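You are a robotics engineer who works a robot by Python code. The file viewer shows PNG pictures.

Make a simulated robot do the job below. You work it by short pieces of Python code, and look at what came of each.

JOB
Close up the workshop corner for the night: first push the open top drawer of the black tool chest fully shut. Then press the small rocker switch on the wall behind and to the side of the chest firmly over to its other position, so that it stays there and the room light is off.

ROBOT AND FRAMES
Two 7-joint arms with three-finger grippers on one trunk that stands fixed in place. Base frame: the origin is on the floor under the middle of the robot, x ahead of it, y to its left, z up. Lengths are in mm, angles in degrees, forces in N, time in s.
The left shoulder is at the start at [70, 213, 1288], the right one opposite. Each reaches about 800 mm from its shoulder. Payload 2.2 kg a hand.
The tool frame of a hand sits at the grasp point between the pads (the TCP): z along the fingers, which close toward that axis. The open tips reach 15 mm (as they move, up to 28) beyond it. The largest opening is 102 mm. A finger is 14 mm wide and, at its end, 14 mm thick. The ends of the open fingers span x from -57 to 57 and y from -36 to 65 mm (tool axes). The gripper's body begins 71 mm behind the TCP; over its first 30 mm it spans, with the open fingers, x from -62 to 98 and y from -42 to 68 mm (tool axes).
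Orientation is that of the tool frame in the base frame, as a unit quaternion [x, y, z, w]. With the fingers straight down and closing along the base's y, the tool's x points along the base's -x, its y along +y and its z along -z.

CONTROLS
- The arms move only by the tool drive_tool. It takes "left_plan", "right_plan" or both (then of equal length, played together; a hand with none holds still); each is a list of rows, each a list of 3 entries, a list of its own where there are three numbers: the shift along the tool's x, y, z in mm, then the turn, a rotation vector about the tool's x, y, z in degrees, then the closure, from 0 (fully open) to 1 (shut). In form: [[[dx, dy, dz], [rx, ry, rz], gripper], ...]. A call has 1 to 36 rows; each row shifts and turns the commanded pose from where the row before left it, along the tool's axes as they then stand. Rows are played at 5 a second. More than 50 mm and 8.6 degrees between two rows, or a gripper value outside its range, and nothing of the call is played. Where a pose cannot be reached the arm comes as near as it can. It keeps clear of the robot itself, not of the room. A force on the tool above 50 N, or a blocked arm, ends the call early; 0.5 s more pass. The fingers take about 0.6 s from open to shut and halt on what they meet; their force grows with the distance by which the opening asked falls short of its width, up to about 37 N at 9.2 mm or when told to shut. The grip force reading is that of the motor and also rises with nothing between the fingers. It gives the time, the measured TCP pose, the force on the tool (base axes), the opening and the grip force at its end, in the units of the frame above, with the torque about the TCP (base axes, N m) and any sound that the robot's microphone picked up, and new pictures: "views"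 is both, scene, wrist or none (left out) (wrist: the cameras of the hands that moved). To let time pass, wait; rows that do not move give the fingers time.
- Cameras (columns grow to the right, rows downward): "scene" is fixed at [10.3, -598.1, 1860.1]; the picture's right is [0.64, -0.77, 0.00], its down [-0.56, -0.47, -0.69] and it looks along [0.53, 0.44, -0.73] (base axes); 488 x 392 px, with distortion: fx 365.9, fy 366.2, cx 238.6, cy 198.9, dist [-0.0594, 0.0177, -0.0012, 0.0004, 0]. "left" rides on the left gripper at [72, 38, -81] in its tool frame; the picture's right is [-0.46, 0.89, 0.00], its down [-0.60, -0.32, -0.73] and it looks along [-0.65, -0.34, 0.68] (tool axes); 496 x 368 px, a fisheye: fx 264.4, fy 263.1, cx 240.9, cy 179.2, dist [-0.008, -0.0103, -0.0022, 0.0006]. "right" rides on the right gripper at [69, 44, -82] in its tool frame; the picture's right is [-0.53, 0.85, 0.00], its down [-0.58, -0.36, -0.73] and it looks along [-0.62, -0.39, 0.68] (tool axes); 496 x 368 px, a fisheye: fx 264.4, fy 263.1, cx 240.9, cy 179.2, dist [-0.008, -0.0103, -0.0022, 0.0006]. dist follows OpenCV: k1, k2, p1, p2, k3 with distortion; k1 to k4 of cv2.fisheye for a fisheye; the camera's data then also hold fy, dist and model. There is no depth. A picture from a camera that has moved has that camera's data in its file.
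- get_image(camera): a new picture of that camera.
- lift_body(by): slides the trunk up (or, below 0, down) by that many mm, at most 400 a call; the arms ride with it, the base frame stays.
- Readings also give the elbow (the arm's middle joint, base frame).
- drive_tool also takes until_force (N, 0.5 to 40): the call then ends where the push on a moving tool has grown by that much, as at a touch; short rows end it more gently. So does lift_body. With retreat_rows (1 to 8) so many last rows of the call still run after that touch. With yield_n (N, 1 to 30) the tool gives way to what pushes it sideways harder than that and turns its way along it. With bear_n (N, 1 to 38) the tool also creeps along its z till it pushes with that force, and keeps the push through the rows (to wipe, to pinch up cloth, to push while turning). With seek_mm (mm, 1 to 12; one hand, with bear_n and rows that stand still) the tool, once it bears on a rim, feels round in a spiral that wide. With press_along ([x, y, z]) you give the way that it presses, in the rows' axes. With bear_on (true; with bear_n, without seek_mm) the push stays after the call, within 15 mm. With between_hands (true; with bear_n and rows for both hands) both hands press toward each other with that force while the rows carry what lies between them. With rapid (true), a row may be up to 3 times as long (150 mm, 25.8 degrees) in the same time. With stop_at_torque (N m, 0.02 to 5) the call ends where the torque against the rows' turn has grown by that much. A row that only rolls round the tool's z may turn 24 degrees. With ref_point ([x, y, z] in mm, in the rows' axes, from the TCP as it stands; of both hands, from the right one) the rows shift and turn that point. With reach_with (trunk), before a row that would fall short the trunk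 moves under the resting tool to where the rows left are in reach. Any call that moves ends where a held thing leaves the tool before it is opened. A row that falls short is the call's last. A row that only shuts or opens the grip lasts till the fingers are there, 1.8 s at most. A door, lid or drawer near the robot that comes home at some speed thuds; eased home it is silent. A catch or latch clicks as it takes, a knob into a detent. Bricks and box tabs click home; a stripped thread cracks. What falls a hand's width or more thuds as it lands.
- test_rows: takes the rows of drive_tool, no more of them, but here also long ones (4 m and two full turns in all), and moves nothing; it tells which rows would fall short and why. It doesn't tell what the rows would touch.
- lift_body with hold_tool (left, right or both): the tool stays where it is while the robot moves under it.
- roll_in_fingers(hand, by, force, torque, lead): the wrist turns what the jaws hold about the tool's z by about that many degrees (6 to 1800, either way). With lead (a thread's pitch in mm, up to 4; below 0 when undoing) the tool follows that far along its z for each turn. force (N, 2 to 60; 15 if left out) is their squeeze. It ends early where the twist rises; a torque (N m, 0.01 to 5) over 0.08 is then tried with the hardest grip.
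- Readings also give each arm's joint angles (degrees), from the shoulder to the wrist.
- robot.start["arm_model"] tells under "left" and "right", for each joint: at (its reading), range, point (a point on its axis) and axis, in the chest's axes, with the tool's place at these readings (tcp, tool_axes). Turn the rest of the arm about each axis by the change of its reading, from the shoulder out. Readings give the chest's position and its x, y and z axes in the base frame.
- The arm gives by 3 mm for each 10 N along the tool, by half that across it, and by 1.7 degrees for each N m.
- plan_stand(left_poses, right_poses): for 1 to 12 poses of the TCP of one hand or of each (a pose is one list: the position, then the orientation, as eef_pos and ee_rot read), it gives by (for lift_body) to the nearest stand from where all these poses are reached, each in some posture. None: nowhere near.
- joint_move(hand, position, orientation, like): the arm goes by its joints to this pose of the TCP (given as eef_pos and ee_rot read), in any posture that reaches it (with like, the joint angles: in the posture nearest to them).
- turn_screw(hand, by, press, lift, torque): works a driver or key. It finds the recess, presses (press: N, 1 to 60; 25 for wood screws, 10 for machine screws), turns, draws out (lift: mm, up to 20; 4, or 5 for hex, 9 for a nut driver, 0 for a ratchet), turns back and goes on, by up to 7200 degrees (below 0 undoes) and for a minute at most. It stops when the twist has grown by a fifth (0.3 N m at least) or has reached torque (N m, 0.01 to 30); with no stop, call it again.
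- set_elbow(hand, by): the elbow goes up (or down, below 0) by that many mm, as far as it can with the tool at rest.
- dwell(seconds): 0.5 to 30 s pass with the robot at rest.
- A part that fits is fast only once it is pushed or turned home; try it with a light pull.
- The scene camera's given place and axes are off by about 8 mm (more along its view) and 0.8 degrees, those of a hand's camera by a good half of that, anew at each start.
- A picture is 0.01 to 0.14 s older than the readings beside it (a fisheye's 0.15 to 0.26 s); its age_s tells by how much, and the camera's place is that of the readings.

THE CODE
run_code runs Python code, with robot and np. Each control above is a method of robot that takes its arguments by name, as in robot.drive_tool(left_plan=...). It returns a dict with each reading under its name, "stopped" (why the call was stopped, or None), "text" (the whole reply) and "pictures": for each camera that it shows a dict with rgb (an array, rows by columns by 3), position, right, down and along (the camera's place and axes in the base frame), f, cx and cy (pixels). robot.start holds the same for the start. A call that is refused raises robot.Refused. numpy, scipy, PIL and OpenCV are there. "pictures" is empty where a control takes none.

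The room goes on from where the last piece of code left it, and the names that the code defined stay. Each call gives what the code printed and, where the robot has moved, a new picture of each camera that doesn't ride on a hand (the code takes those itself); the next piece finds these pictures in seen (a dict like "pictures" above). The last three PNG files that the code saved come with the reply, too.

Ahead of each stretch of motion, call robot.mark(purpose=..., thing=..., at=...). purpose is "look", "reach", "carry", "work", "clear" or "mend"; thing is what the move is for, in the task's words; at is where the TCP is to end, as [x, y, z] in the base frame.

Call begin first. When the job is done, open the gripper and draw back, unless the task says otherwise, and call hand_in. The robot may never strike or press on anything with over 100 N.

Request:
begin()

```text
The code runs in /workdir/runs/start0.
t: 0.0
left_eef_pos: [406.7, 74.1, 1341.5]
left_ee_rot: [0.0, 1.0, 0.0, -0.001]
left_force: [0.3, 0.2, -0.1]
left_wrist_torque: [-0.01, 0.0, 0.02]
left_grip_width: 100.1
left_gripper_force: 0.1
left_joint angles: [117.0, 23.6, -73.7, 89.8, -62.7, 115.2, -103.9]
left_elbow: [324.0, 308.8, 1424.4]
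right_eef_pos: [434.3, -292.9, 1339.3]
right_ee_rot: [0.001, 1.0, 0.0, 0.0]
right_force: [1.1, -0.3, -0.2]
right_wrist_torque: [0.0, 0.01, 0.03]
right_grip_width: 99.5
right_gripper_force: 0.0
right_joint angles: [-23.9, 137.2, 42.4, 87.9, 132.3, -98.4, 28.4]
right_elbow: [184.8, -404.7, 1491.6]
trunk travel left (down, up): [-825.0, 115.0]
chest position: [-1.1, 0.5, 1288.0]
chest axes: [[1.0, -0.0002, 0.0], [0.0002, 1.0, 0.0], [0.0, 0.0, 1.0]]
at 0 s; pictures: scene
```

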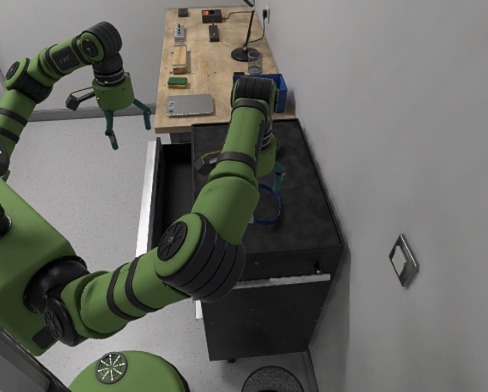

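```python
from PIL import Image
import cv2
print(robot.start.keys())
print(robot.start["arm_model"])
pics={}
for c in ["scene","left","right"]:
    r=robot.get_image(camera=c)
    p=r["pictures"][c]; pics[c]=p
    print(c,{k:v for k,v in p.items() if k!='rgb'})
    im=Image.fromarray(p["rgb"]); im=im.resize((im.width*3,im.height*3),Image.LANCZOS); im.save(f"{c}0.png")
```

```text
dict_keys(['stopped', 'text', 't', 'left_eef_pos', 'left_ee_rot', 'left_force', 'left_wrist_torque', 'left_grip_width', 'left_gripper_force', 'left_joint angles', 'left_elbow', 'right_eef_pos', 'right_ee_rot', 'right_force', 'right_wrist_torque', 'right_grip_width', 'right_gripper_force', 'right_joint angles', 'right_elbow', 'trunk travel left (down, up)', 'chest position', 'chest axes', 'pictures', 'arm_model'])
{'left': {'at': [117.04, 23.56, -73.73, 89.76, -62.72, 115.16, -103.91], 'range': [[-66.0, 170.0], [-23.0, 147.0], [-147.0, 147.0], [2.0, 144.0], [-164.0, 164.0], [-115.0, 115.0], [-172.0, 172.0]], 'point': [[70.0, 146.2, 0.0], [70.0, 213.3, 0.0], [143.9, 249.4, 37.7], [322.4, 308.5, 137.9], [365.3, 241.9, 187.7], [406.5, 75.6, 268.3], [406.5, 75.6, 213.3]], 'axis': [[0.0, -1.0, 0.0], [-0.4546, 0.0, 0.8907], [-0.8165, -0.3997, -0.4167], [0.5361, -0.2568, -0.8042], [-0.2178, 0.8783, -0.4256], [0.9706, 0.2408, 0.0003], [-0.0004, 0.0004, 1.0]], 'slides': [False, False, False, False, False, False, False], 'tcp': [406.6, 75.5, 54.8], 'tool_axes': [[-1.0, -0.0004, -0.0004], [-0.0004, 1.0, -0.0004], [0.0004, -0.0004, -1.0]]}, 'right': {'at': [-23.85, 137.16, 42.44, 87.9, 132.27, -98.35, 28.41], 'range': [[-66.0, 170.0], [-23.0, 147.0], [-147.0, 147.0], [2.0, 144.0], [-164.0, 164.0], [-115.0, 115.0], [-172.0, 172.0]], 'point': [[70.0, -146.2, 0.0], [70.0, -213.3, 0.0], [96.8, -274.8, 60.7], [184.2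, -404.1, 205.7], [269.4, -382.4, 237.8], [434.2, -293.5, 265.4], [434.3, -293.5, 210.4]], 'axis': [[0.0, -1.0, 0.0], [-0.9146, 0.0, 0.4044], [0.2965, -0.68, 0.6706], [-0.4142, 0.5411, 0.7319], [0.8709, 0.4695, 0.1457], [0.4745, -0.8803, 0.0004], [0.0006, -0.0001, -1.0]], 'slides': [False, False, False, False, False, False, False], 'tcp': [434.4, -293.5, 51.9], 'tool_axes': [[-1.0, 0.0014, -0.0006], [0.0014, 1.0, -0.0001], [0.0006, -0.0001, -1.0]]}}
scene {'position': array([  10.3, -598.1, 1860.1]), 'right': array([ 0.639 , -0.7692,  0.    ]), 'down': array([-0.5597, -0.465 , -0.6859]), 'along': array([ 0.5276,  0.4383, -0.7277]), 'f': 365.9, 'cx': 238.6, 'cy': 198.9, 'fy': 366.2, 'dist': array([-0.0594,  0.0177, -0.0012,  0.0004,  0.    ]), 'model': 'radial', 'age_s': 0.093}
left {'position': array([ 335.7,  114.5, 1424.9]), 'right': array([4.654e-01, 8.851e-01, 3.000e-04]), 'down': array([ 0.6039, -0.3177,  0.731 ]), 'along': array([ 0.6471, -0.34  , -0.6824]), 'f': 264.4, 'cx': 240.9, 'cy': 179.2, 'fy': 263.1, 'dist': array([-0.008 , -0.0103, -0.0022,  0.0006]), 'model': 'fisheye', 'age_s': 0.203}
right {'position': array([ 364.2, -249.2, 1421.8]), 'right': array([0.5362, 0.8441, 0.0011]), 'down': array([ 0.5745, -0.3659,  0.7322]), 'along': array([ 0.6183, -0.3919, -0.6812]), 'f': 264.4, 'cx': 240.9, 'cy': 179.2, 'fy': 263.1, 'dist': array([-0.008 , -0.0103, -0.0022,  0.0006]), 'model': 'fisheye', 'age_s': 0.19}
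at 0 s; pictures: scene0.png, left0.png, right0.png
```

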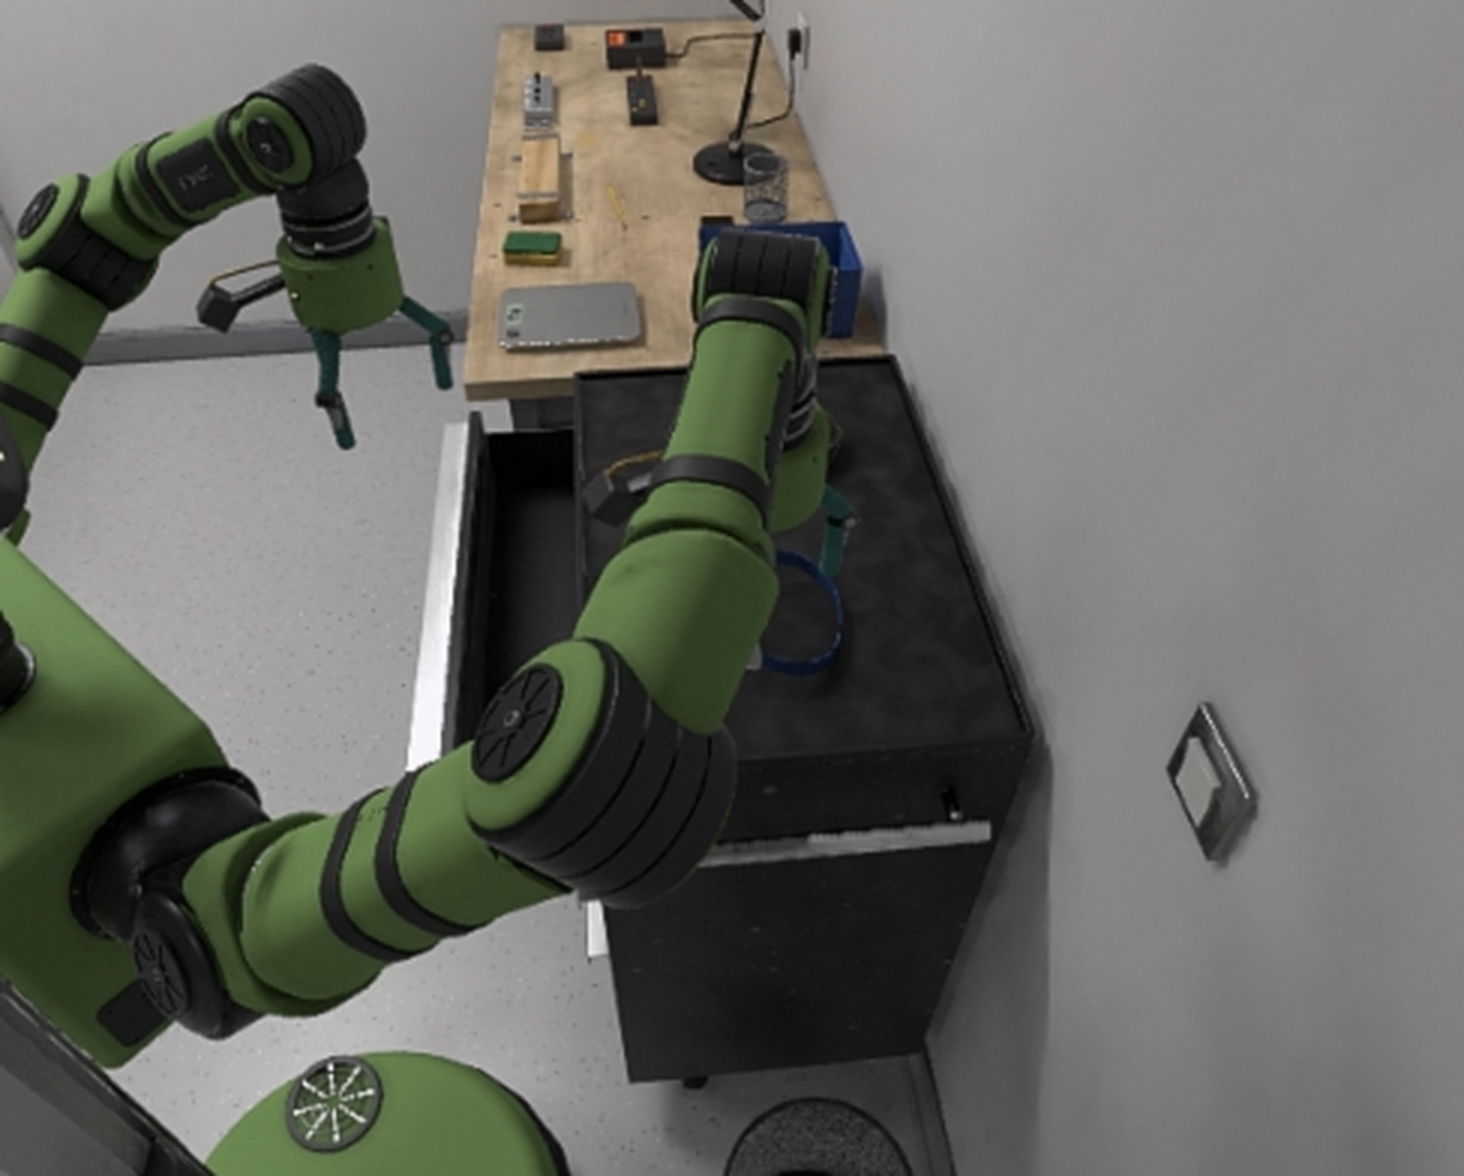

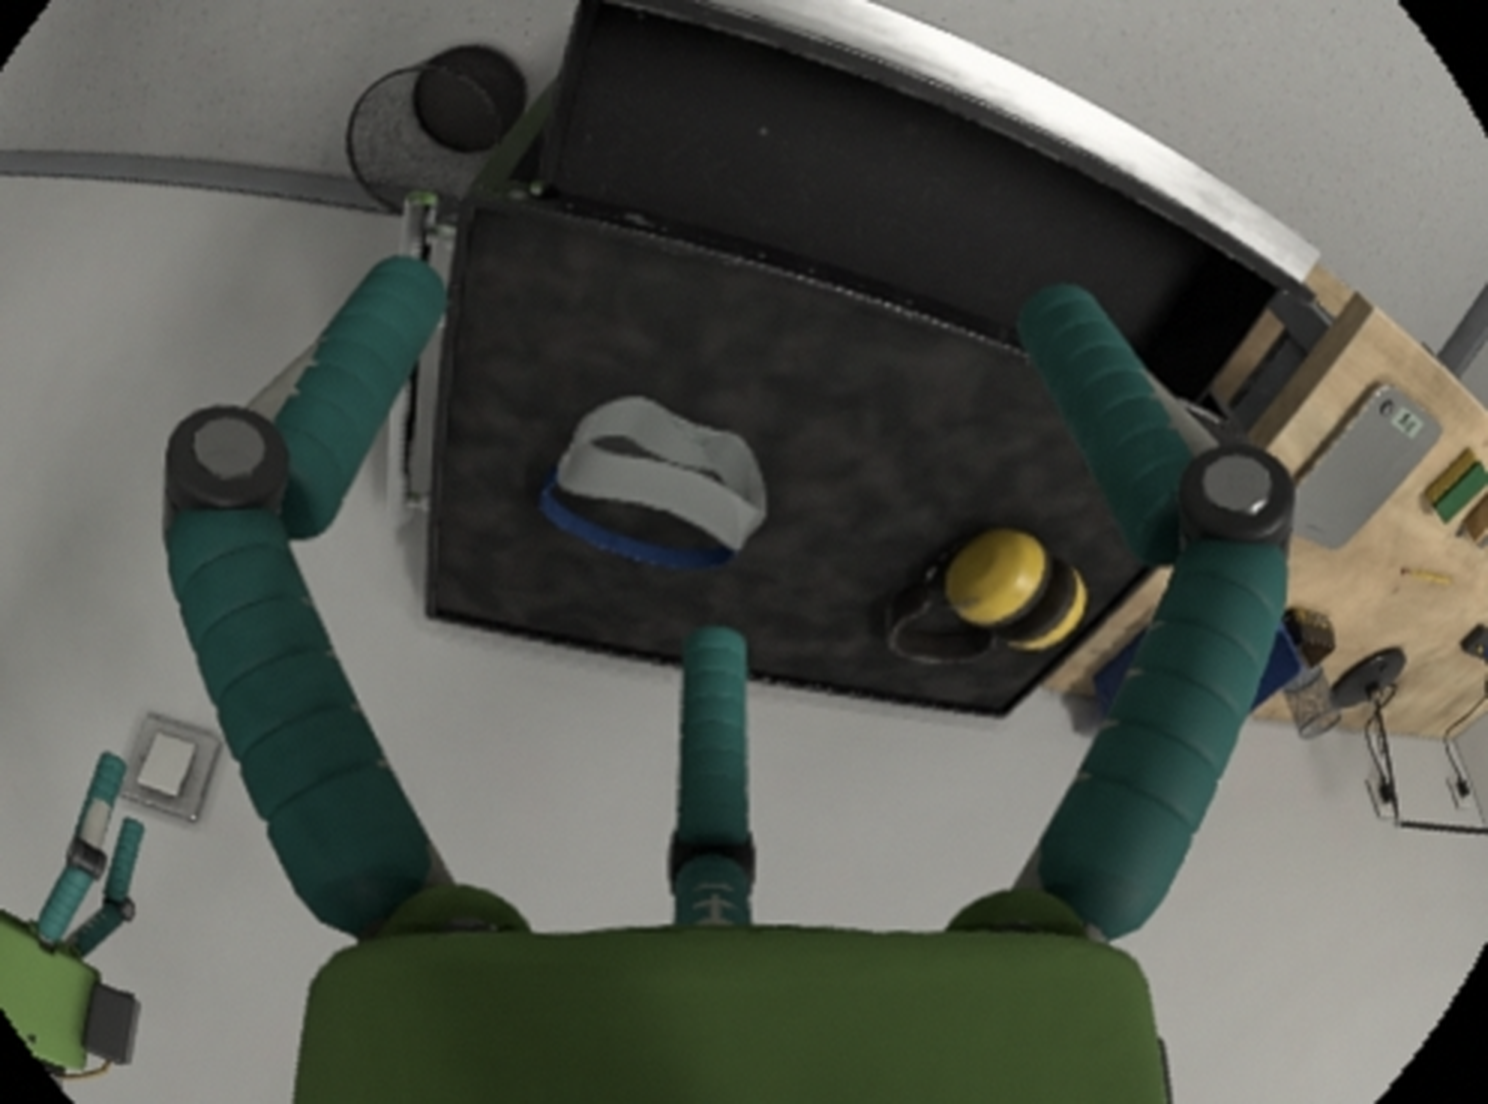

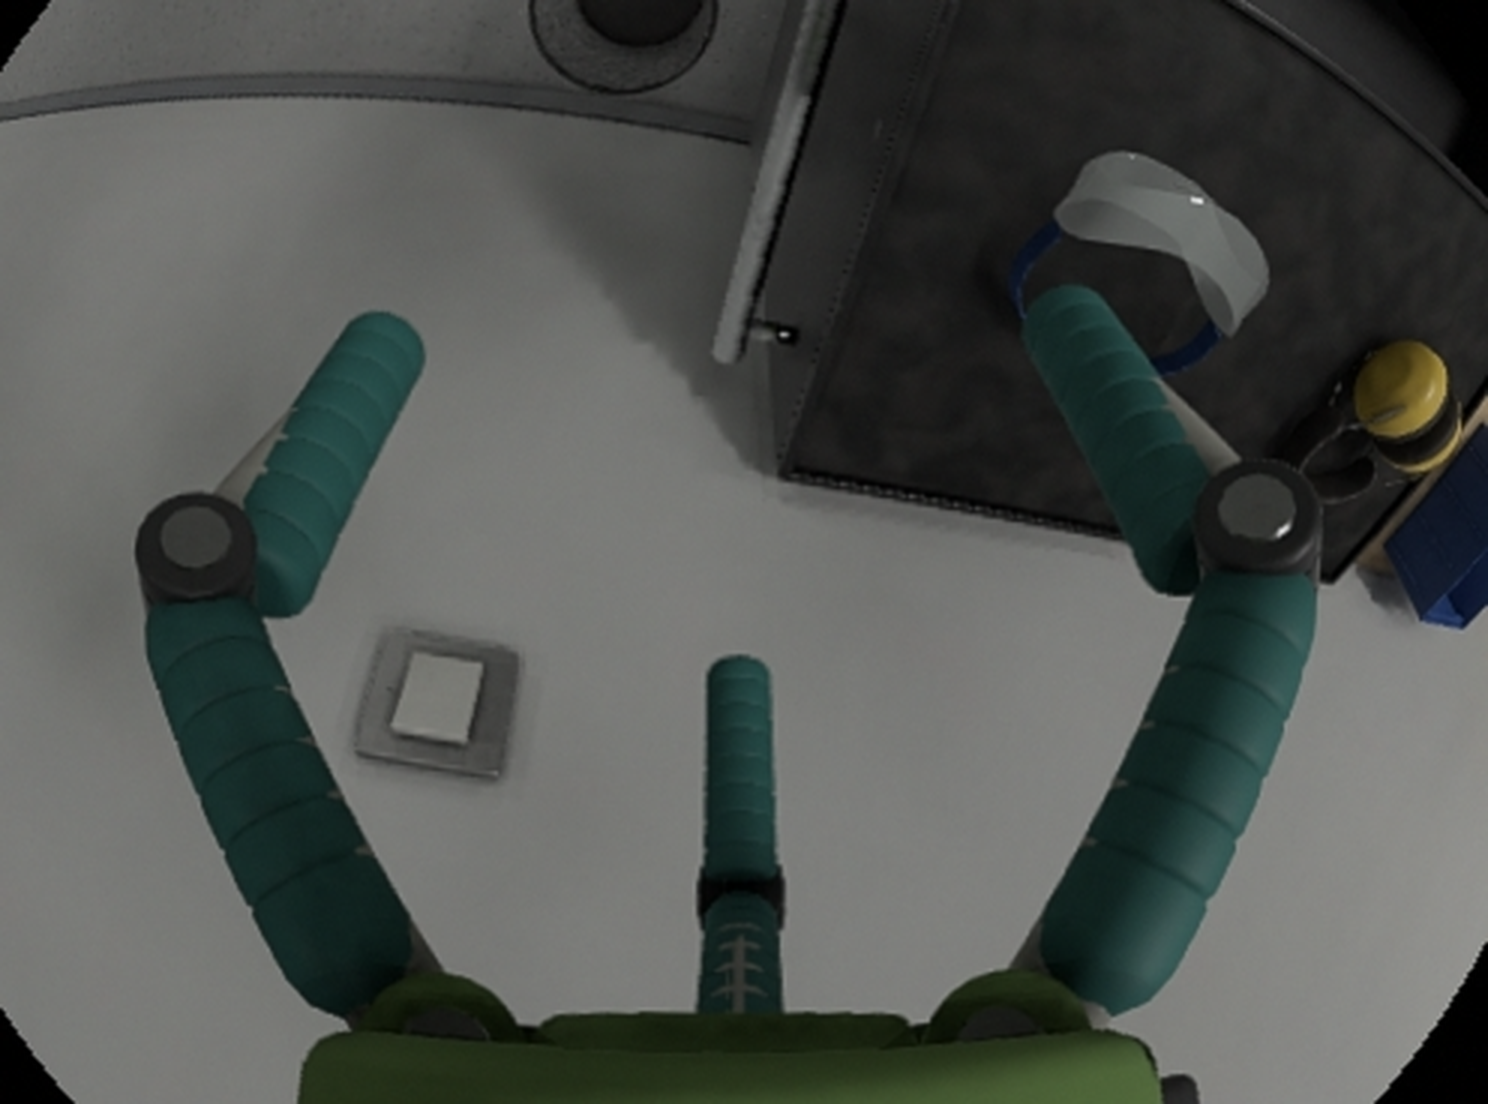

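```python
from scipy.spatial.transform import Rotation as Rot
def Kof(p): return np.array([[p['f'],0,p['cx']],[0,p['fy'],p['cy']],[0,0,1.]])
def Rof(p): return np.array([p['right'],p['down'],p['along']]).T
def ray(p,u,v):
    pt=np.array([[[u,v]]],float)
    if p['model']=='fisheye':
        x=(u-p['cx'])/p['f']; y=(v-p['cy'])/p['fy']; td=np.hypot(x,y); k=p['dist']; t=td
        for i in range(20): t=td/(1+k[0]*t**2+k[1]*t**4+k[2]*t**6+k[3]*t**8)
        d=np.array([x/td*np.sin(t),y/td*np.sin(t),np.cos(t)])
    else:
        n=cv2.undistortPoints(pt,Kof(p),np.array(p['dist'],float))[0,0]; d=np.array([n[0],n[1],1.])
    d=Rof(p)@d
    return np.array(p['position'],float),d/np.linalg.norm(d)
def proj(p,X):
    c=Rof(p).T@(np.array(X,float)-p['position'])
    if p['model']=='fisheye':
        r=np.hypot(c[0],c[1]); t=np.arctan2(r,c[2]); k=p['dist']; td=t*(1+k[0]*t**2+k[1]*t**4+k[2]*t**6+k[3]*t**8)
        return np.array([p['cx']+p['f']*td*c[0]/r,p['cy']+p['fy']*td*c[1]/r])
    return cv2.projectPoints(c[None],np.zeros(3),np.zeros(3),Kof(p),np.array(p['dist'],float))[0][0,0]
def tri(obs):
    A=np.zeros((3,3));b=np.zeros(3);rs=[]
    for p,u,v in obs:
        o,d=ray(p,u,v);M=np.eye(3)-np.outer(d,d);A+=M;b+=M@o;rs.append((o,d))
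    X=np.linalg.solve(A,b)
    return X.round(1),[round(np.linalg.norm(np.cross(X-o,d)),1) for o,d in rs]
def q3(u,v): return ((u+.5)/3-.5,(v+.5)/3-.5)
S,L,R_=pics['scene'],pics['left'],pics['right']
def T(**k): return tri([({'s':S,'l':L,'r':R_}[c],*q3(*uv)) for c,uv in k.items()])
print('back near',T(s=(1033,733),l=(428,615),r=(780,475)))
print('back far',T(s=(893,356),l=(1003,716),r=(1330,582)))
print('handle far out',T(s=(445,424),l=(1320,250)))
print('handle far in',T(s=(468,422),l=(1303,281)))
print('switch',T(s=(1198,775),l=(168,763),r=(438,698)))
def crop(p,box,s,name,gain=1):
    a=np.clip(p['rgb'].astype(float)*gain,0,255).astype(np.uint8)
    im=Image.fromarray(a).crop(box); im=im.resize((im.width*s,im.height*s),Image.BICUBIC); im.save(name)
crop(S,(375,225,435,295),14,'a.png',1.4)
crop(R_,(110,200,185,270),14,'b.png',1.6)
crop(L,(30,225,90,285),14,'c.png',1.2)
```

```text
back near (array([ 726.4, -426.5,  970.4]), [np.float64(9.6), np.float64(3.5), np.float64(8.8)])
back far (array([1170.4,   36.7,  984.6]), [np.float64(9.5), np.float64(5.2), np.float64(10.9)])
handle far out (array([679. , 419.4, 972.6]), [np.float64(10.2), np.float64(10.2)])
handle far in (array([702.6, 401.3, 971.3]), [np.float64(10.5), np.float64(10.5)])
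switch (array([ 588.6, -582.6, 1192.6]), [np.float64(5.1), np.float64(4.3), np.float64(8.0)])
at 0 s; pictures: a.png, b.png, c.png
```

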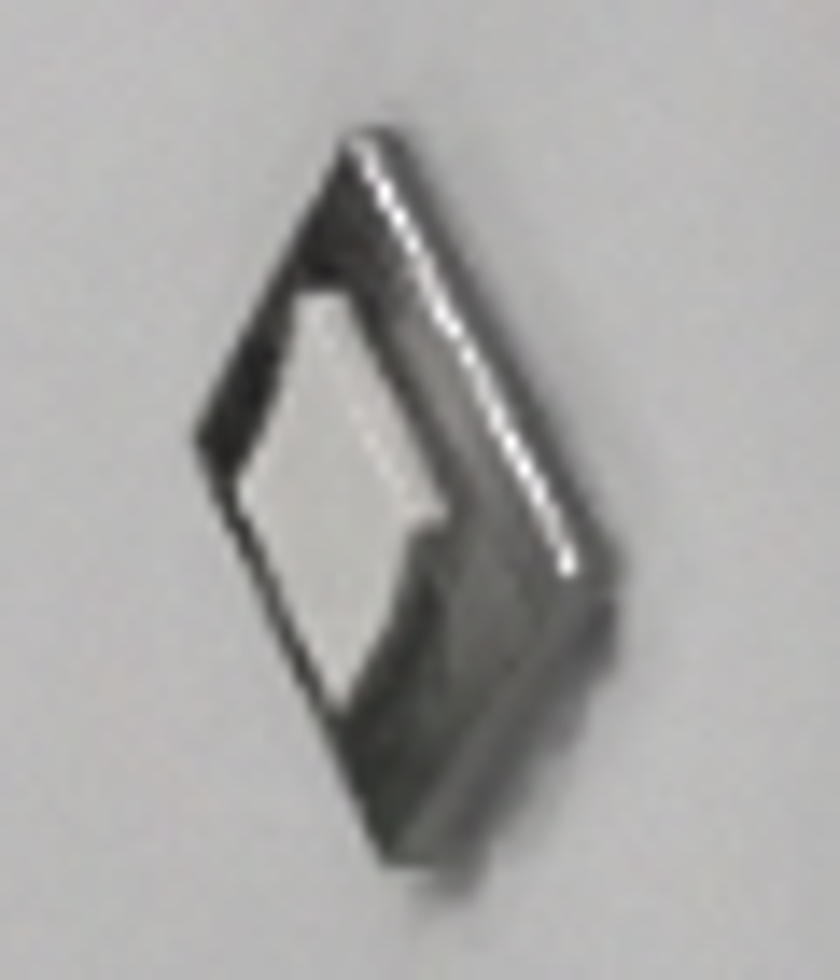

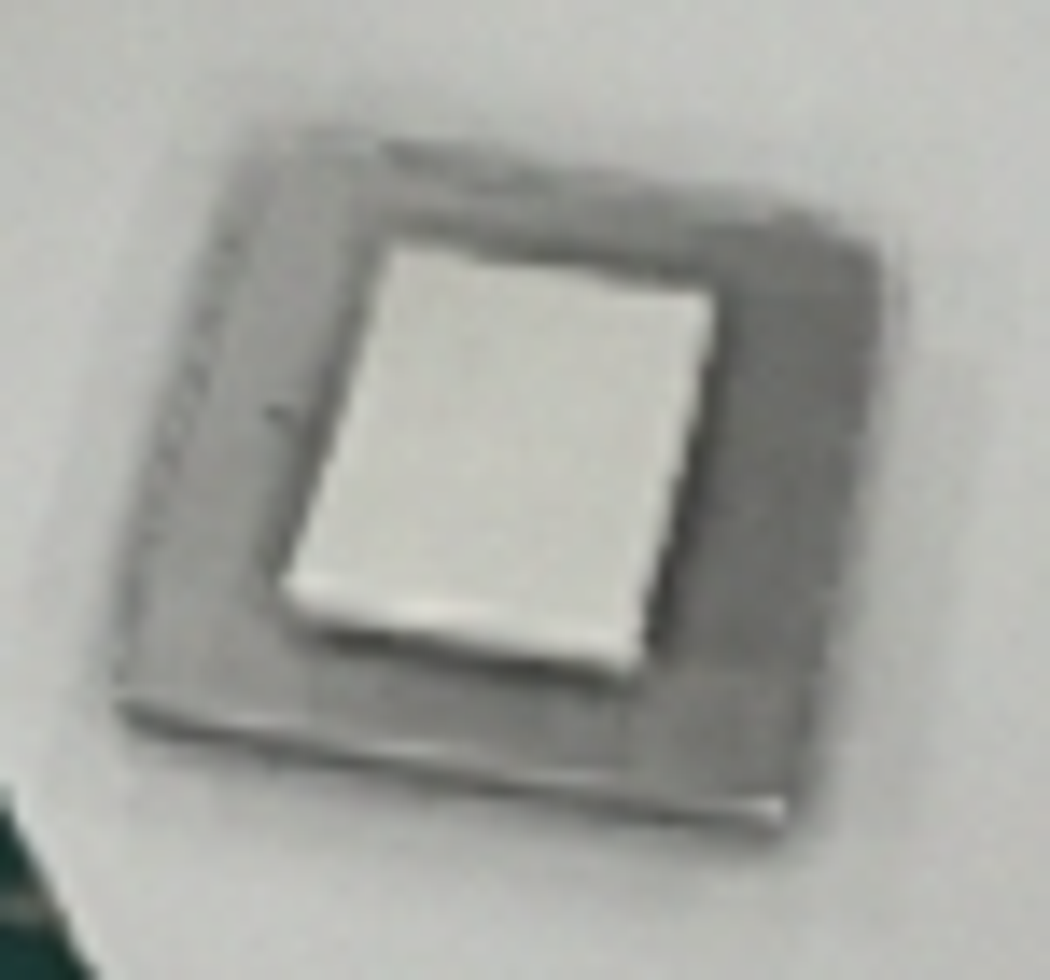

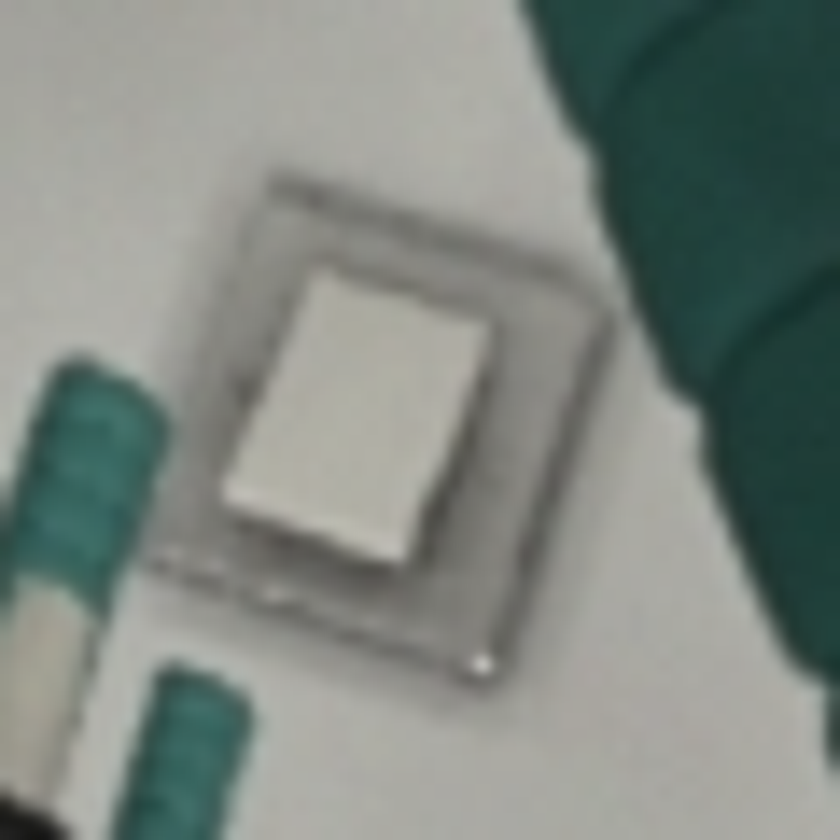

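```python
def cropg(p,box,s,name,g=0.55):
    a=(255*(p['rgb'].astype(float)/255)**g).astype(np.uint8)
    im=Image.fromarray(a).crop(box); im=im.resize((im.width*s,im.height*s),Image.BICUBIC); im.save(name)
cropg(S,(120,100,240,280),7,'a.png')
cropg(L,(120,0,300,110),8,'b.png')
cropg(L,(320,10,496,170),8,'c.png')
```

```text
at 0 s; pictures: a.png, b.png, c.png
```

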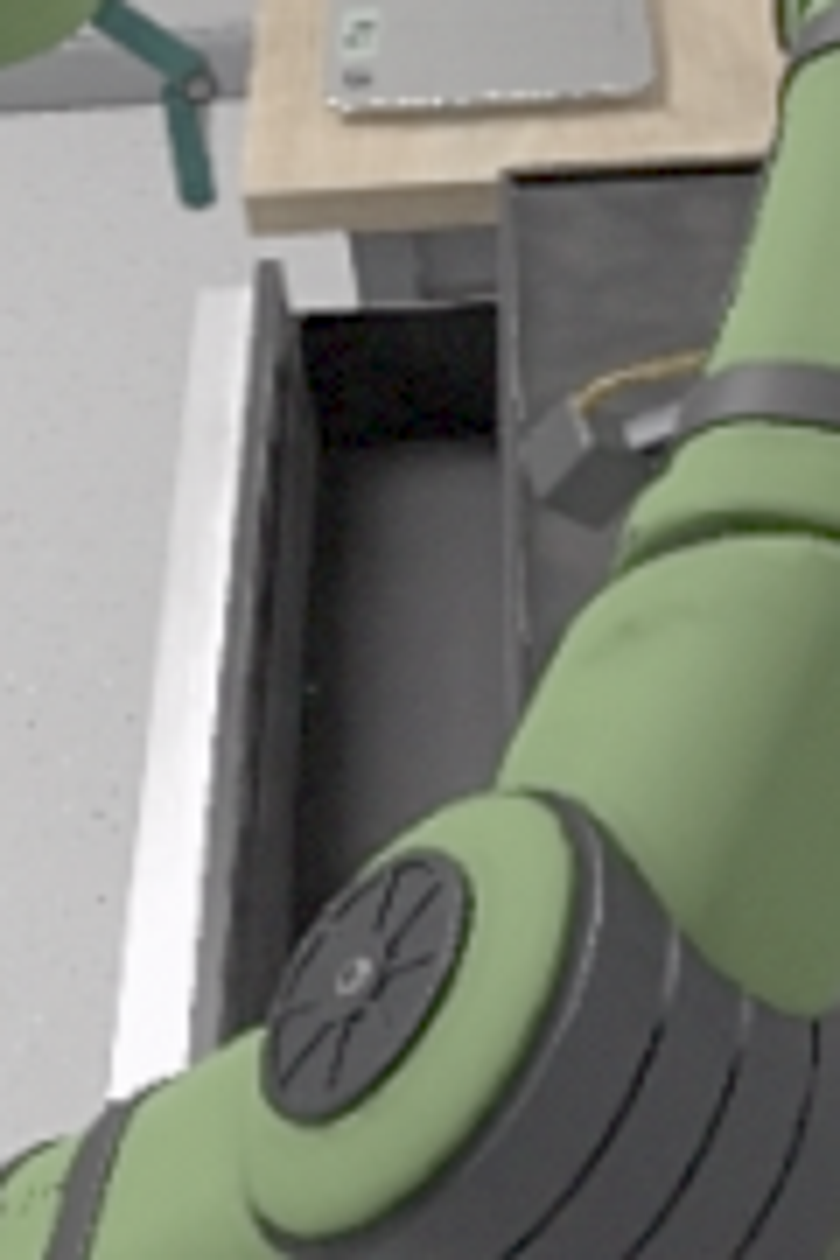

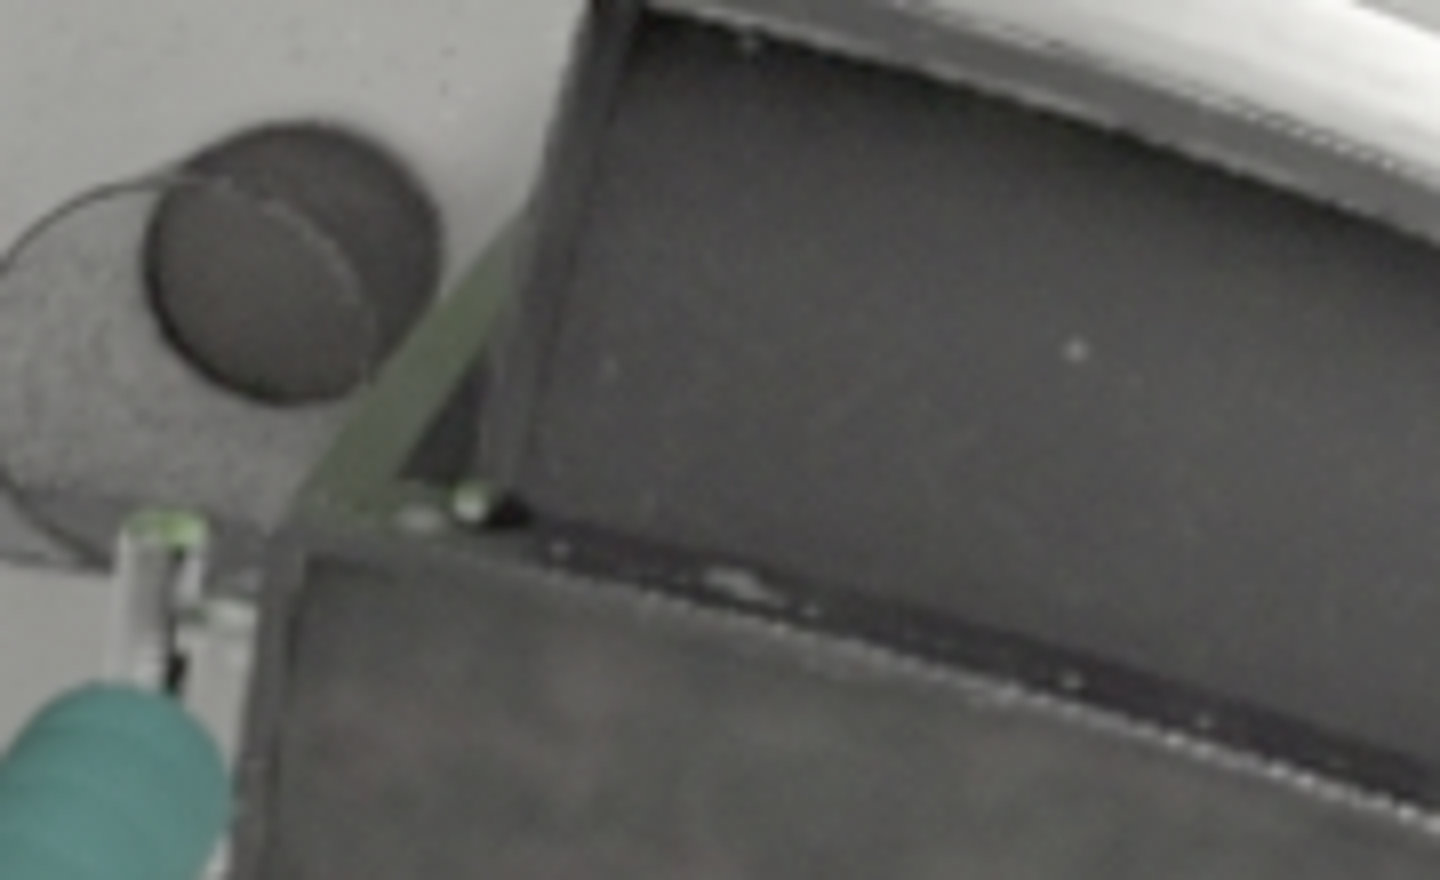

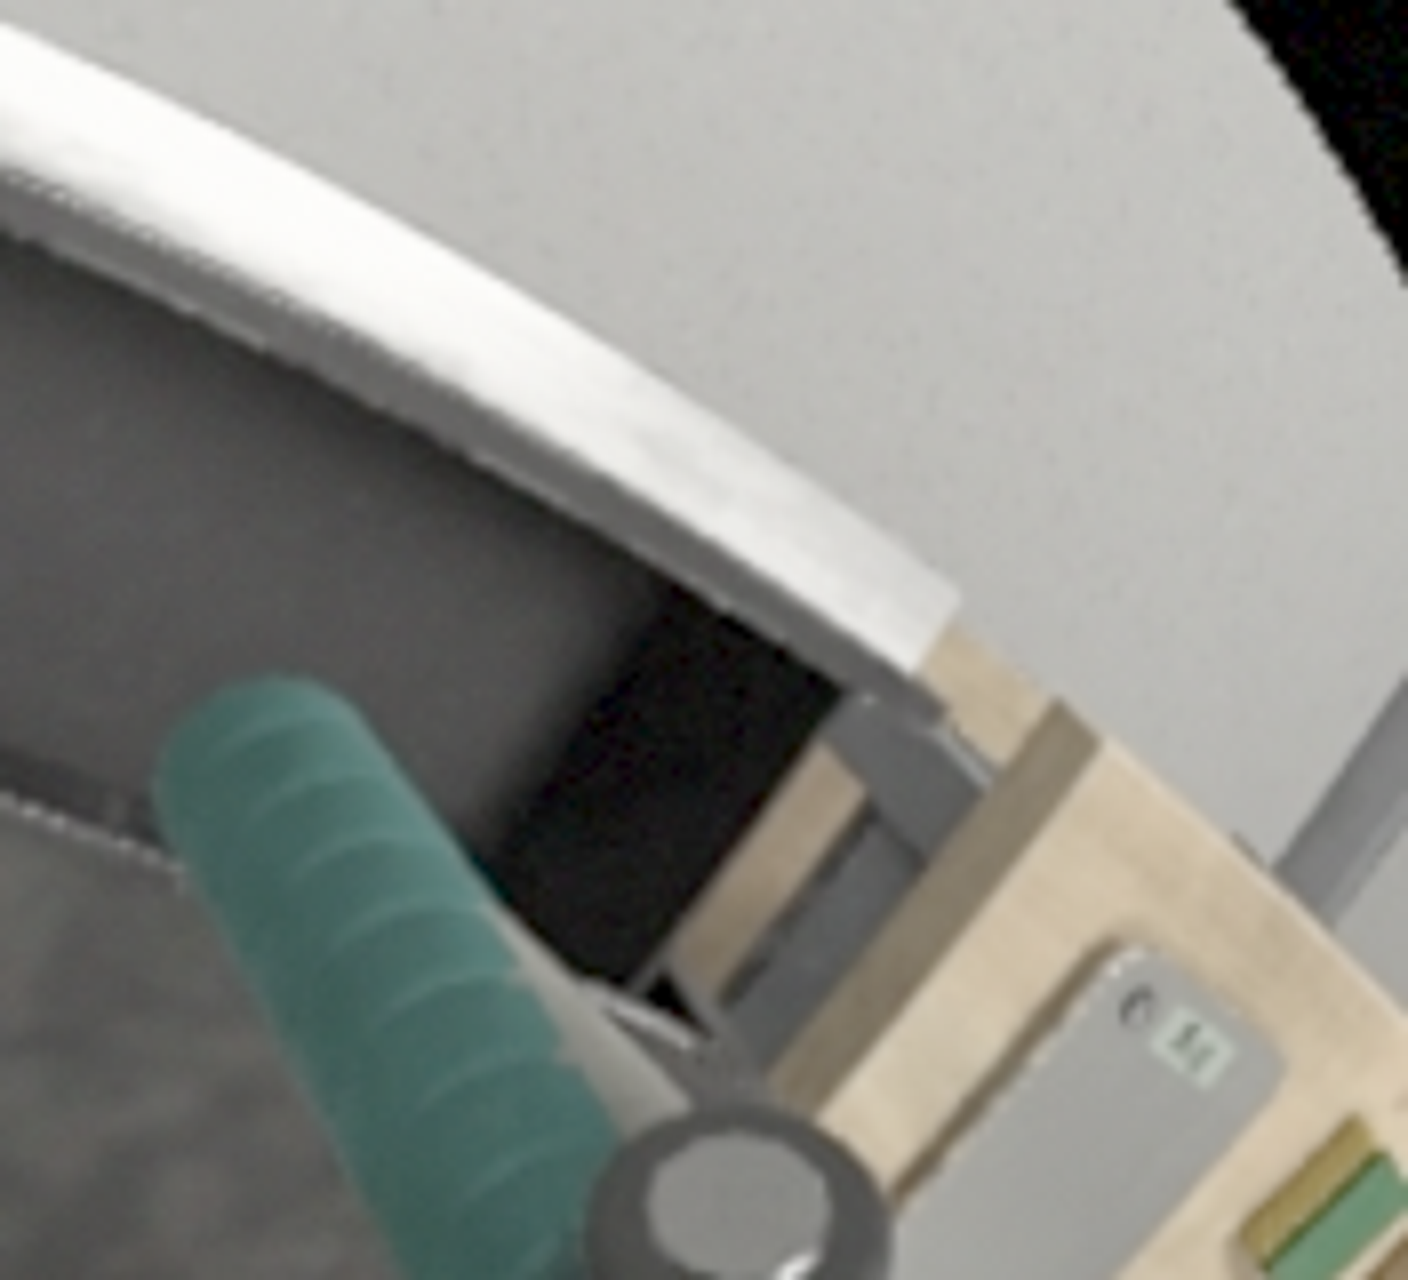

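```python
from scipy.optimize import least_squares
def cz(u,v,o,s): return ((u+.5)/s-.5+o[0],(v+.5)/s-.5+o[1])
sa=lambda u,v:cz(u,v,(120,100),7); lb=lambda u,v:cz(u,v,(120,0),8); lc=lambda u,v:cz(u,v,(320,10),8)
ss=lambda u,v:cz(u,v,(375,225),14); rs_=lambda u,v:cz(u,v,(110,200),14); ls=lambda u,v:cz(u,v,(30,225),14)
init=dict(th=46.2,u0=195,u1=837,nb=818,nf=400,zt=975,hu=772,hn=200,hn2=230,hz=970,dn=242,du=790,dz=972,
  bu=950,bn=200,bz=900,bz2=860,su0=-55,su1=30,sn=825,sz0=1150,sz1=1235,ru0=-35,ru1=10,rnT=815,rnB=820,rz0=1165,rz1=1220)
def W(th,u,n,z):
    t=np.radians(th); return np.array([u*np.cos(t)+n*np.sin(t),u*np.sin(t)-n*np.cos(t),z])
def toW(th,X):
    t=np.radians(th); return np.array([X[0]*np.cos(t)+X[1]*np.sin(t),X[0]*np.sin(t)-X[1]*np.cos(t),X[2]])
pts=[(('u0','nb','zt'),dict(s=q3(1033,733),l=q3(428,615),r=q3(780,475))),
(('u1','nb','zt'),dict(s=q3(893,356),l=q3(1003,716),r=q3(1330,582))),
(('u0','nf','zt'),dict(l=lb(270,540))),
(('u1','nf','zt'),dict(s=sa(500,172))),
(('hu','hn','hz'),dict(s=sa(198,290),l=lc(962,600))),
(('hu','hn2','hz'),dict(s=sa(252,288),l=lc(915,672))),
(('du','dn','dz'),dict(s=sa(280,260),l=lc(935,722))),
(('bu','bn','bz'),dict(s=sa(245,197),l=lc(1102,743))),
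(('bu','bn','bz2'),dict(s=sa(250,236),l=lc(1058,700))),
(('su1','sn','sz1'),dict(s=ss(350,140),r=rs_(782,812),l=ls(487,668))),
(('su0','sn','sz1'),dict(s=ss(572,578),r=rs_(118,695))),
(('su1','sn','sz0'),dict(s=ss(195,440),r=rs_(875,245),l=ls(605,305))),
(('su0','sn','sz0'),dict(s=ss(388,862),l=ls(268,180))),
(('ru1','rnT','rz1'),dict(s=ss(298,293),r=rs_(642,640),l=ls(408,555))),
(('ru0','rnT','rz1'),dict(s=ss(415,535),r=rs_(283,585),l=ls(222,490))),
(('ru1','rnB','rz0'),dict(s=ss(235,490),r=rs_(715,292),l=ls(492,320))),
(('ru0','rnB','rz0'),dict(s=ss(338,718),r=rs_(392,243),l=ls(320,267)))]
lines=[(('hn','hz'),[('s',sa(110,1090)),('s',sa(155,680)),('l',lc(0,22)),('l',lc(500,280))]),
(('nf','zt'),[('r',q3(1245,2)),('r',q3(1486,202)),('l',lb(1440,815)),('s',sa(503,690))]),
(('nb','zt'),[('r',q3(1115,535)),('l',q3(680,665))])]
keys=list(init)
def adj(p,d):
    q=dict(p); Rm=Rot.from_rotvec(np.radians(d[3:])).as_matrix()
    q['position']=p['position']+d[:3]
    for k in('right','down','along'): q[k]=Rm@p[k]
    return q
def res(x):
    m=dict(zip(keys,x)); d=x[len(keys):].reshape(3,6)
    C=dict(s=adj(S,d[0]),l=adj(L,d[1]),r=adj(R_,d[2])); r=[]
    for k,o in pts:
        X=W(m['th'],*[m[a] for a in k])
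        for c,uv in o.items(): r+=list((proj(C[c],X)-uv)/0.6)
    for (kn,kz),ol in lines:
        for c,uv in ol:
            o,dd=ray(C[c],*uv); o=toW(m['th'],o); dd=toW(m['th'],dd)
            v=np.array([m[kn]-o[1],m[kz]-o[2]]); e=(v[0]*dd[2]-v[1]*dd[1])/np.linalg.norm(v)
            r.append(e*C[c]['f']/0.7)
    r+=list(d[0]/[6,6,6,.5,.5,.5])+list(d[1]/[3,3,3,.3,.3,.3])+list(d[2]/[3,3,3,.3,.3,.3])
    return np.array(r)
sol=least_squares(res,np.r_[list(init.values()),np.zeros(18)],loss='soft_l1')
M=dict(zip(keys,sol.x)); cov=np.linalg.inv(sol.jac.T@sol.jac)
for i,k in enumerate(keys): print(k,round(M[k],1),round(np.sqrt(cov[i,i]),1))
D=sol.x[len(keys):].reshape(3,6);print(D.round(2)); print(sol.fun.round(1))
```

```text
th 44.9 0.3
u0 214.4 3.5
u1 882.3 8.5
nb 825.5 5.7
nf 373.7 3.4
zt 969.8 5.7
hu 832.5 14.8
hn 192.5 3.6
hn2 223.7 3.8
hz 934.0 12.0
dn 236.0 3.9
du 867.6 17.3
dz 922.7 14.2
bu 970.0 20.8
bn 206.1 4.1
bz 902.2 15.0
bz2 872.6 15.8
su0 -38.6 3.8
su1 44.0 3.6
sn 842.7 5.1
sz0 1150.4 4.5
sz1 1233.2 3.9
ru0 -18.9 3.7
ru1 25.0 3.6
rnT 831.3 5.0
rnB 838.2 5.2
rz0 1164.1 4.4
rz1 1219.2 4.0
[[ 9.68 -0.43  1.28 -0.05 -0.35 -0.63]
 [-0.74  0.65  1.58 -0.31 -0.08  0.1 ]
 [-0.57 -0.54 -2.08  0.1  -0.   -0.08]]
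[-0.4  0.5 -0.3  0.2  0.3  0.3 -0.3 -0.   0.2 -0.2 -0.2 -0.4  0.3 -4.2
  0.   0.   0.2 -0.   0.6 -0.9 -0.  -0.4 -0.2 -0.1 -0.3  1.1  0.2  0.5
 -0.2 -0.2 -0.2 -0.   0.4 -0.4 -0.  -0.3  0.2 -0.5 -0.3 -0.2 -0.1 -0.2
  0.1  0.1  0.4  0.1 -0.3 -0.1  0.2  0.3 -0.1 -0.6 -0.3  0.9  0.   1.8
  0.4 -0.  -0.5  0.1 -0.1 -0.2 -0.1 -0.8  0.3 -0.5 -0.  -0.  -0.1 -0.1
  0.2  0.1  0.7  0.5  0.1  0.2 -0.4 -0.4 -0.3  0.  -0.   0.1 -0.6 -0.1
 -0.   0.3 -1.6 -1.5 -0.8 -0.3  1.6 -0.1  0.2 -0.1 -0.7 -1.3 -0.2  0.2
  0.5 -1.  -0.3  0.3 -0.2 -0.2 -0.7  0.3 -0.  -0.3]
at 0 s; pictures: none, as the robot has not moved
```

```python
TH=M['th']; U=W(TH,1,0,0); N=W(TH,0,1,0); Z=np.array([0,0,1.])
def ori(a,yaw=0):
    a=np.radians(a); n=Rot.from_rotvec(Z*np.radians(yaw)).apply(N)
    z=np.sin(a)*n-np.cos(a)*Z; c=-np.cos(a)*n-np.sin(a)*Z; s=np.cross(z,c)
    b=np.radians(30); x=np.cos(b)*c-np.sin(b)*s; y=np.cross(z,x)
    return Rot.from_matrix(np.array([x,y,z]).T)
def rows_from(poses,grips):
    out=[]
    for (p0,r0),(p1,r1),g in zip(poses[:-1],poses[1:],grips):
        out.append([r0.inv().apply(p1-p0).tolist(),np.degrees((r0.inv()*r1).as_rotvec()).tolist(),float(g)])
    return out
def ease(n):
    v=np.minimum(1,np.minimum(np.arange(1,n+1),np.arange(n,0,-1))/3.); return np.r_[0,np.cumsum(v)/v.sum()]
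def path(p0,r0,p1,r1,n,ctrl=None):
    p0=np.array(p0,float);p1=np.array(p1,float); rv=(r0.inv()*r1).as_rotvec()
    c=(p0+p1)/2 if ctrl is None else np.array(ctrl,float)
    return [((1-s)**2*p0+2*s*(1-s)*c+s*s*p1,r0*Rot.from_rotvec(rv*s)) for s in ease(n)]
def pose(r,h): return np.array(r[h+'_eef_pos']),Rot.from_quat(r[h+'_ee_rot'])
st=robot.start
p0,r0=pose(st,'left')
PL=W(TH,540,120,950); RL=ori(55)
P=path(p0,r0,PL,RL,13,ctrl=W(TH,470,120,1120))
rowsL=rows_from(P,np.clip(np.arange(1,14)/8,0,1))
print([(round(np.linalg.norm(r[0])),round(np.linalg.norm(r[1]),1)) for r in rowsL])
P2=[(PL,RL),(W(TH,540,180,925),RL),(W(TH,540,260,925),RL),(W(TH,540,345,925),RL)]
print(robot.test_rows(left_plan=rowsL+rows_from(P2,[1]*3))['text'])
p0,r0=pose(st,'right')
PR=W(TH,3,740,1225); RR=ori(68)
P=path(p0,r0,PR,RR,11)
rowsR=rows_from(P,np.clip(np.arange(1,12)/7,0,1))
print([(round(np.linalg.norm(r[0])),round(np.linalg.norm(r[1]),1)) for r in rowsR])
print(robot.test_rows(right_plan=rowsR+rows_from([(PR,RR),(W(TH,3,820,1208),RR)],[1]))['text'])
```

```text
[(17, np.float64(1.7)), (33, np.float64(3.5)), (48, np.float64(5.2)), (46, np.float64(5.2)), (45, np.float64(5.2)), (43, np.float64(5.2)), (41, np.float64(5.2)), (40, np.float64(5.2)), (38, np.float64(5.2)), (37, np.float64(5.2)), (35, np.float64(5.2)), (23, np.float64(3.5)), (11, np.float64(1.7))]
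left hand would fall short: row 11, 12, 13, 14, 15, 16 (row 11: joint 7 at its end (1 is at the shoulder); short by 19.0 mm and 3.0 degrees; another posture of the arm reaches the last pose; with reach_with the robot looks for a place from which the rows are in reach)
[(10, np.float64(2.6)), (20, np.float64(5.1)), (30, np.float64(7.7)), (30, np.float64(7.7)), (30, np.float64(7.7)), (30, np.float64(7.7)), (30, np.float64(7.7)), (30, np.float64(7.7)), (30, np.float64(7.7)), (20, np.float64(5.1)), (10, np.float64(2.6))]
every row is in reach
at 0 s; pictures: scene
```

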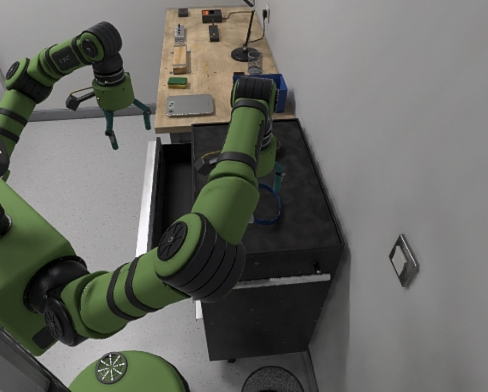

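```python
p0,r0=pose(st,'left')
for a in (45,55):
  for yaw in (0,20,35):
    for roll in (0,-30,30,-60,60):
        RL=ori(a,yaw)*Rot.from_rotvec([0,0,np.radians(roll)])
        P=path(p0,r0,PL,RL,14,ctrl=W(TH,470,120,1120))
        rows=rows_from(P,np.clip(np.arange(1,15)/8,0,1))
        P2=[(PL,RL),(W(TH,540,180,925),RL),(W(TH,540,260,925),RL),(W(TH,540,345,925),RL)]
        print(a,yaw,roll,round(np.degrees((r0.inv()*RL).magnitude())),robot.test_rows(left_plan=rows+rows_from(P2,[1]*3))['text'][:130])
```

```text
45 0 0 47 left hand would fall short: row 13, 14, 15 (row 13: joint 7 at its end (1 is at the shoulder); short by 11.0 mm and 2.0 degrees; a
45 0 -30 47 every row is in reach
45 0 30 63 left hand would fall short: row 12, 13, 14, 15 (row 12: joint 3, 7 at its end (1 is at the shoulder); short by 33.0 mm and 5.0 deg
45 0 -60 63 every row is in reach
45 0 60 86 left hand would fall short: row 10, 11, 12, 13, 14, 15 (row 10: joint 7 at its end (1 is at the shoulder); short by 33.0 mm and 7.
45 20 0 45 every row is in reach
45 20 -30 56 every row is in reach
45 20 30 51 every row is in reach
45 20 -60 78 every row is in reach
45 20 60 70 every row is in reach
45 35 0 49 every row is in reach
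45 35 -30 66 every row is in reach
45 35 30 46 every row is in reach
45 35 -60 90 every row is in reach
45 35 60 60 every row is in reach
55 0 0 57 left hand would fall short: row 12, 13, 14, 15, 16, 17 (row 12: joint 7 at its end (1 is at the shoulder); short by 22.0 mm and 3.
55 0 -30 57 every row is in reach
55 0 30 70 left hand would fall short: row 11, 12, 13, 14 (row 11: joint 7 at its end (1 is at the shoulder); short by 19.0 mm and 3.0 degree
55 0 -60 70 every row is in reach
55 0 60 91 left hand would fall short: row 10, 11, 12, 13, 14 (row 10: joint 3, 7 at its end (1 is at the shoulder); short by 12.0 mm and 3.0
55 20 0 55 every row is in reach
55 20 -30 64 every row is in reach
55 20 30 60 every row is in reach
55 20 -60 83 every row is in reach
55 20 60 76 every row is in reach
55 35 0 58 left hand would fall short: row 16, 17 (row 16: joint 5 at its end (1 is at the shoulder); short by 23.0 mm and 0.0 degrees; anoth
55 35 -30 73 left hand would fall short: row 16, 17 (row 16: joint 5 at its end (1 is at the shoulder); short by 23.0 mm and 0.0 degrees; anoth
55 35 30 56 left hand would fall short: row 16, 17 (row 16: joint 5, 7 at its end (1 is at the shoulder); short by 36.0 mm and 0.0 degrees; an
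55 35 -60 94 left hand would fall short: row 16, 17 (row 16: joint 5 at its end (1 is at the shoulder); short by 23.0 mm and 0.0 degrees; anoth
55 35 60 67 left hand would fall short: row 15, 16, 17 (row 15: joint 5, 7 at its end (1 is at the shoulder); short by 55.0 mm and 0.0 degrees
at 0 s; pictures: scene
```

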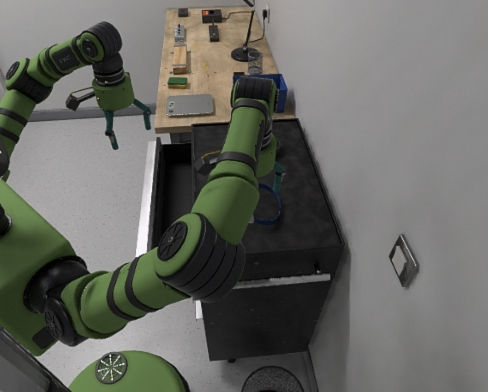

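```python
RL=ori(45,15)*Rot.from_rotvec([0,0,np.radians(-12)])
PL=W(TH,535,130,945)
P=path(p0,r0,PL,RL,13,ctrl=W(TH,470,125,1125))
rows=rows_from(P,np.clip(np.arange(1,14)/8,0,1))
P2=[(PL,RL),(W(TH,535,180,925),RL),(W(TH,535,260,925),RL),(W(TH,535,345,925),RL)]
t=robot.test_rows(left_plan=rows+rows_from(P2,[1]*3))['text'];print(t,max(np.linalg.norm(r[0]) for r in rows))
if t.startswith('every'):
    robot.mark(purpose="reach",thing="open top drawer of the black tool chest",at=PL.tolist())
    r=robot.drive_tool(left_plan=rows); print(r['text'])
    L1=robot.get_image(camera='left')['pictures']['left']; S1=robot.get_image(camera='scene')['pictures']['scene']
    cropg(L1,(0,0,496,368),3,'a.png',0.7); cropg(S1,(60,60,300,300),5,'b.png',0.7)
```

```text
every row is in reach 47.48462081986432
t: 3.1
left_eef_pos: [470.1, 287.6, 947.6]
left_ee_rot: [-0.096, 0.918, -0.225, 0.312]
left_force: [0.3, -0.1, -0.4]
left_wrist_torque: [-0.02, 0.01, -0.01]
left_grip_width: 0.0
left_gripper_force: 36.9
left_joint angles: [65.0, 78.3, -101.9, 114.4, -143.1, 17.8, -99.3]
left_elbow: [146.6, 504.8, 1245.9]
right_eef_pos: [434.4, -292.9, 1339.1]
right_ee_rot: [0.001, 1.0, 0.0, 0.0]
right_force: [-0.4, -0.1, -0.4]
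right_wrist_torque: [0.03, -0.04, -0.01]
right_grip_width: 99.5
right_gripper_force: 0.0
right_joint angles: [-23.9, 137.0, 42.3, 88.3, 132.1, -98.0, 28.6]
right_elbow: [183.0, -405.4, 1492.6]
left joints allow a turn about the tool's z of: [100.0, -360.0]
trunk travel left (down, up): [-825.0, 115.0]
chest position: [-0.4, -0.5, 1289.1]
chest axes: [[1.0, 0.0, -0.0001], [0.0, 1.0, 0.0], [0.0001, 0.0, 1.0]]
at 3 s; pictures: scene, a.png, b.png
```

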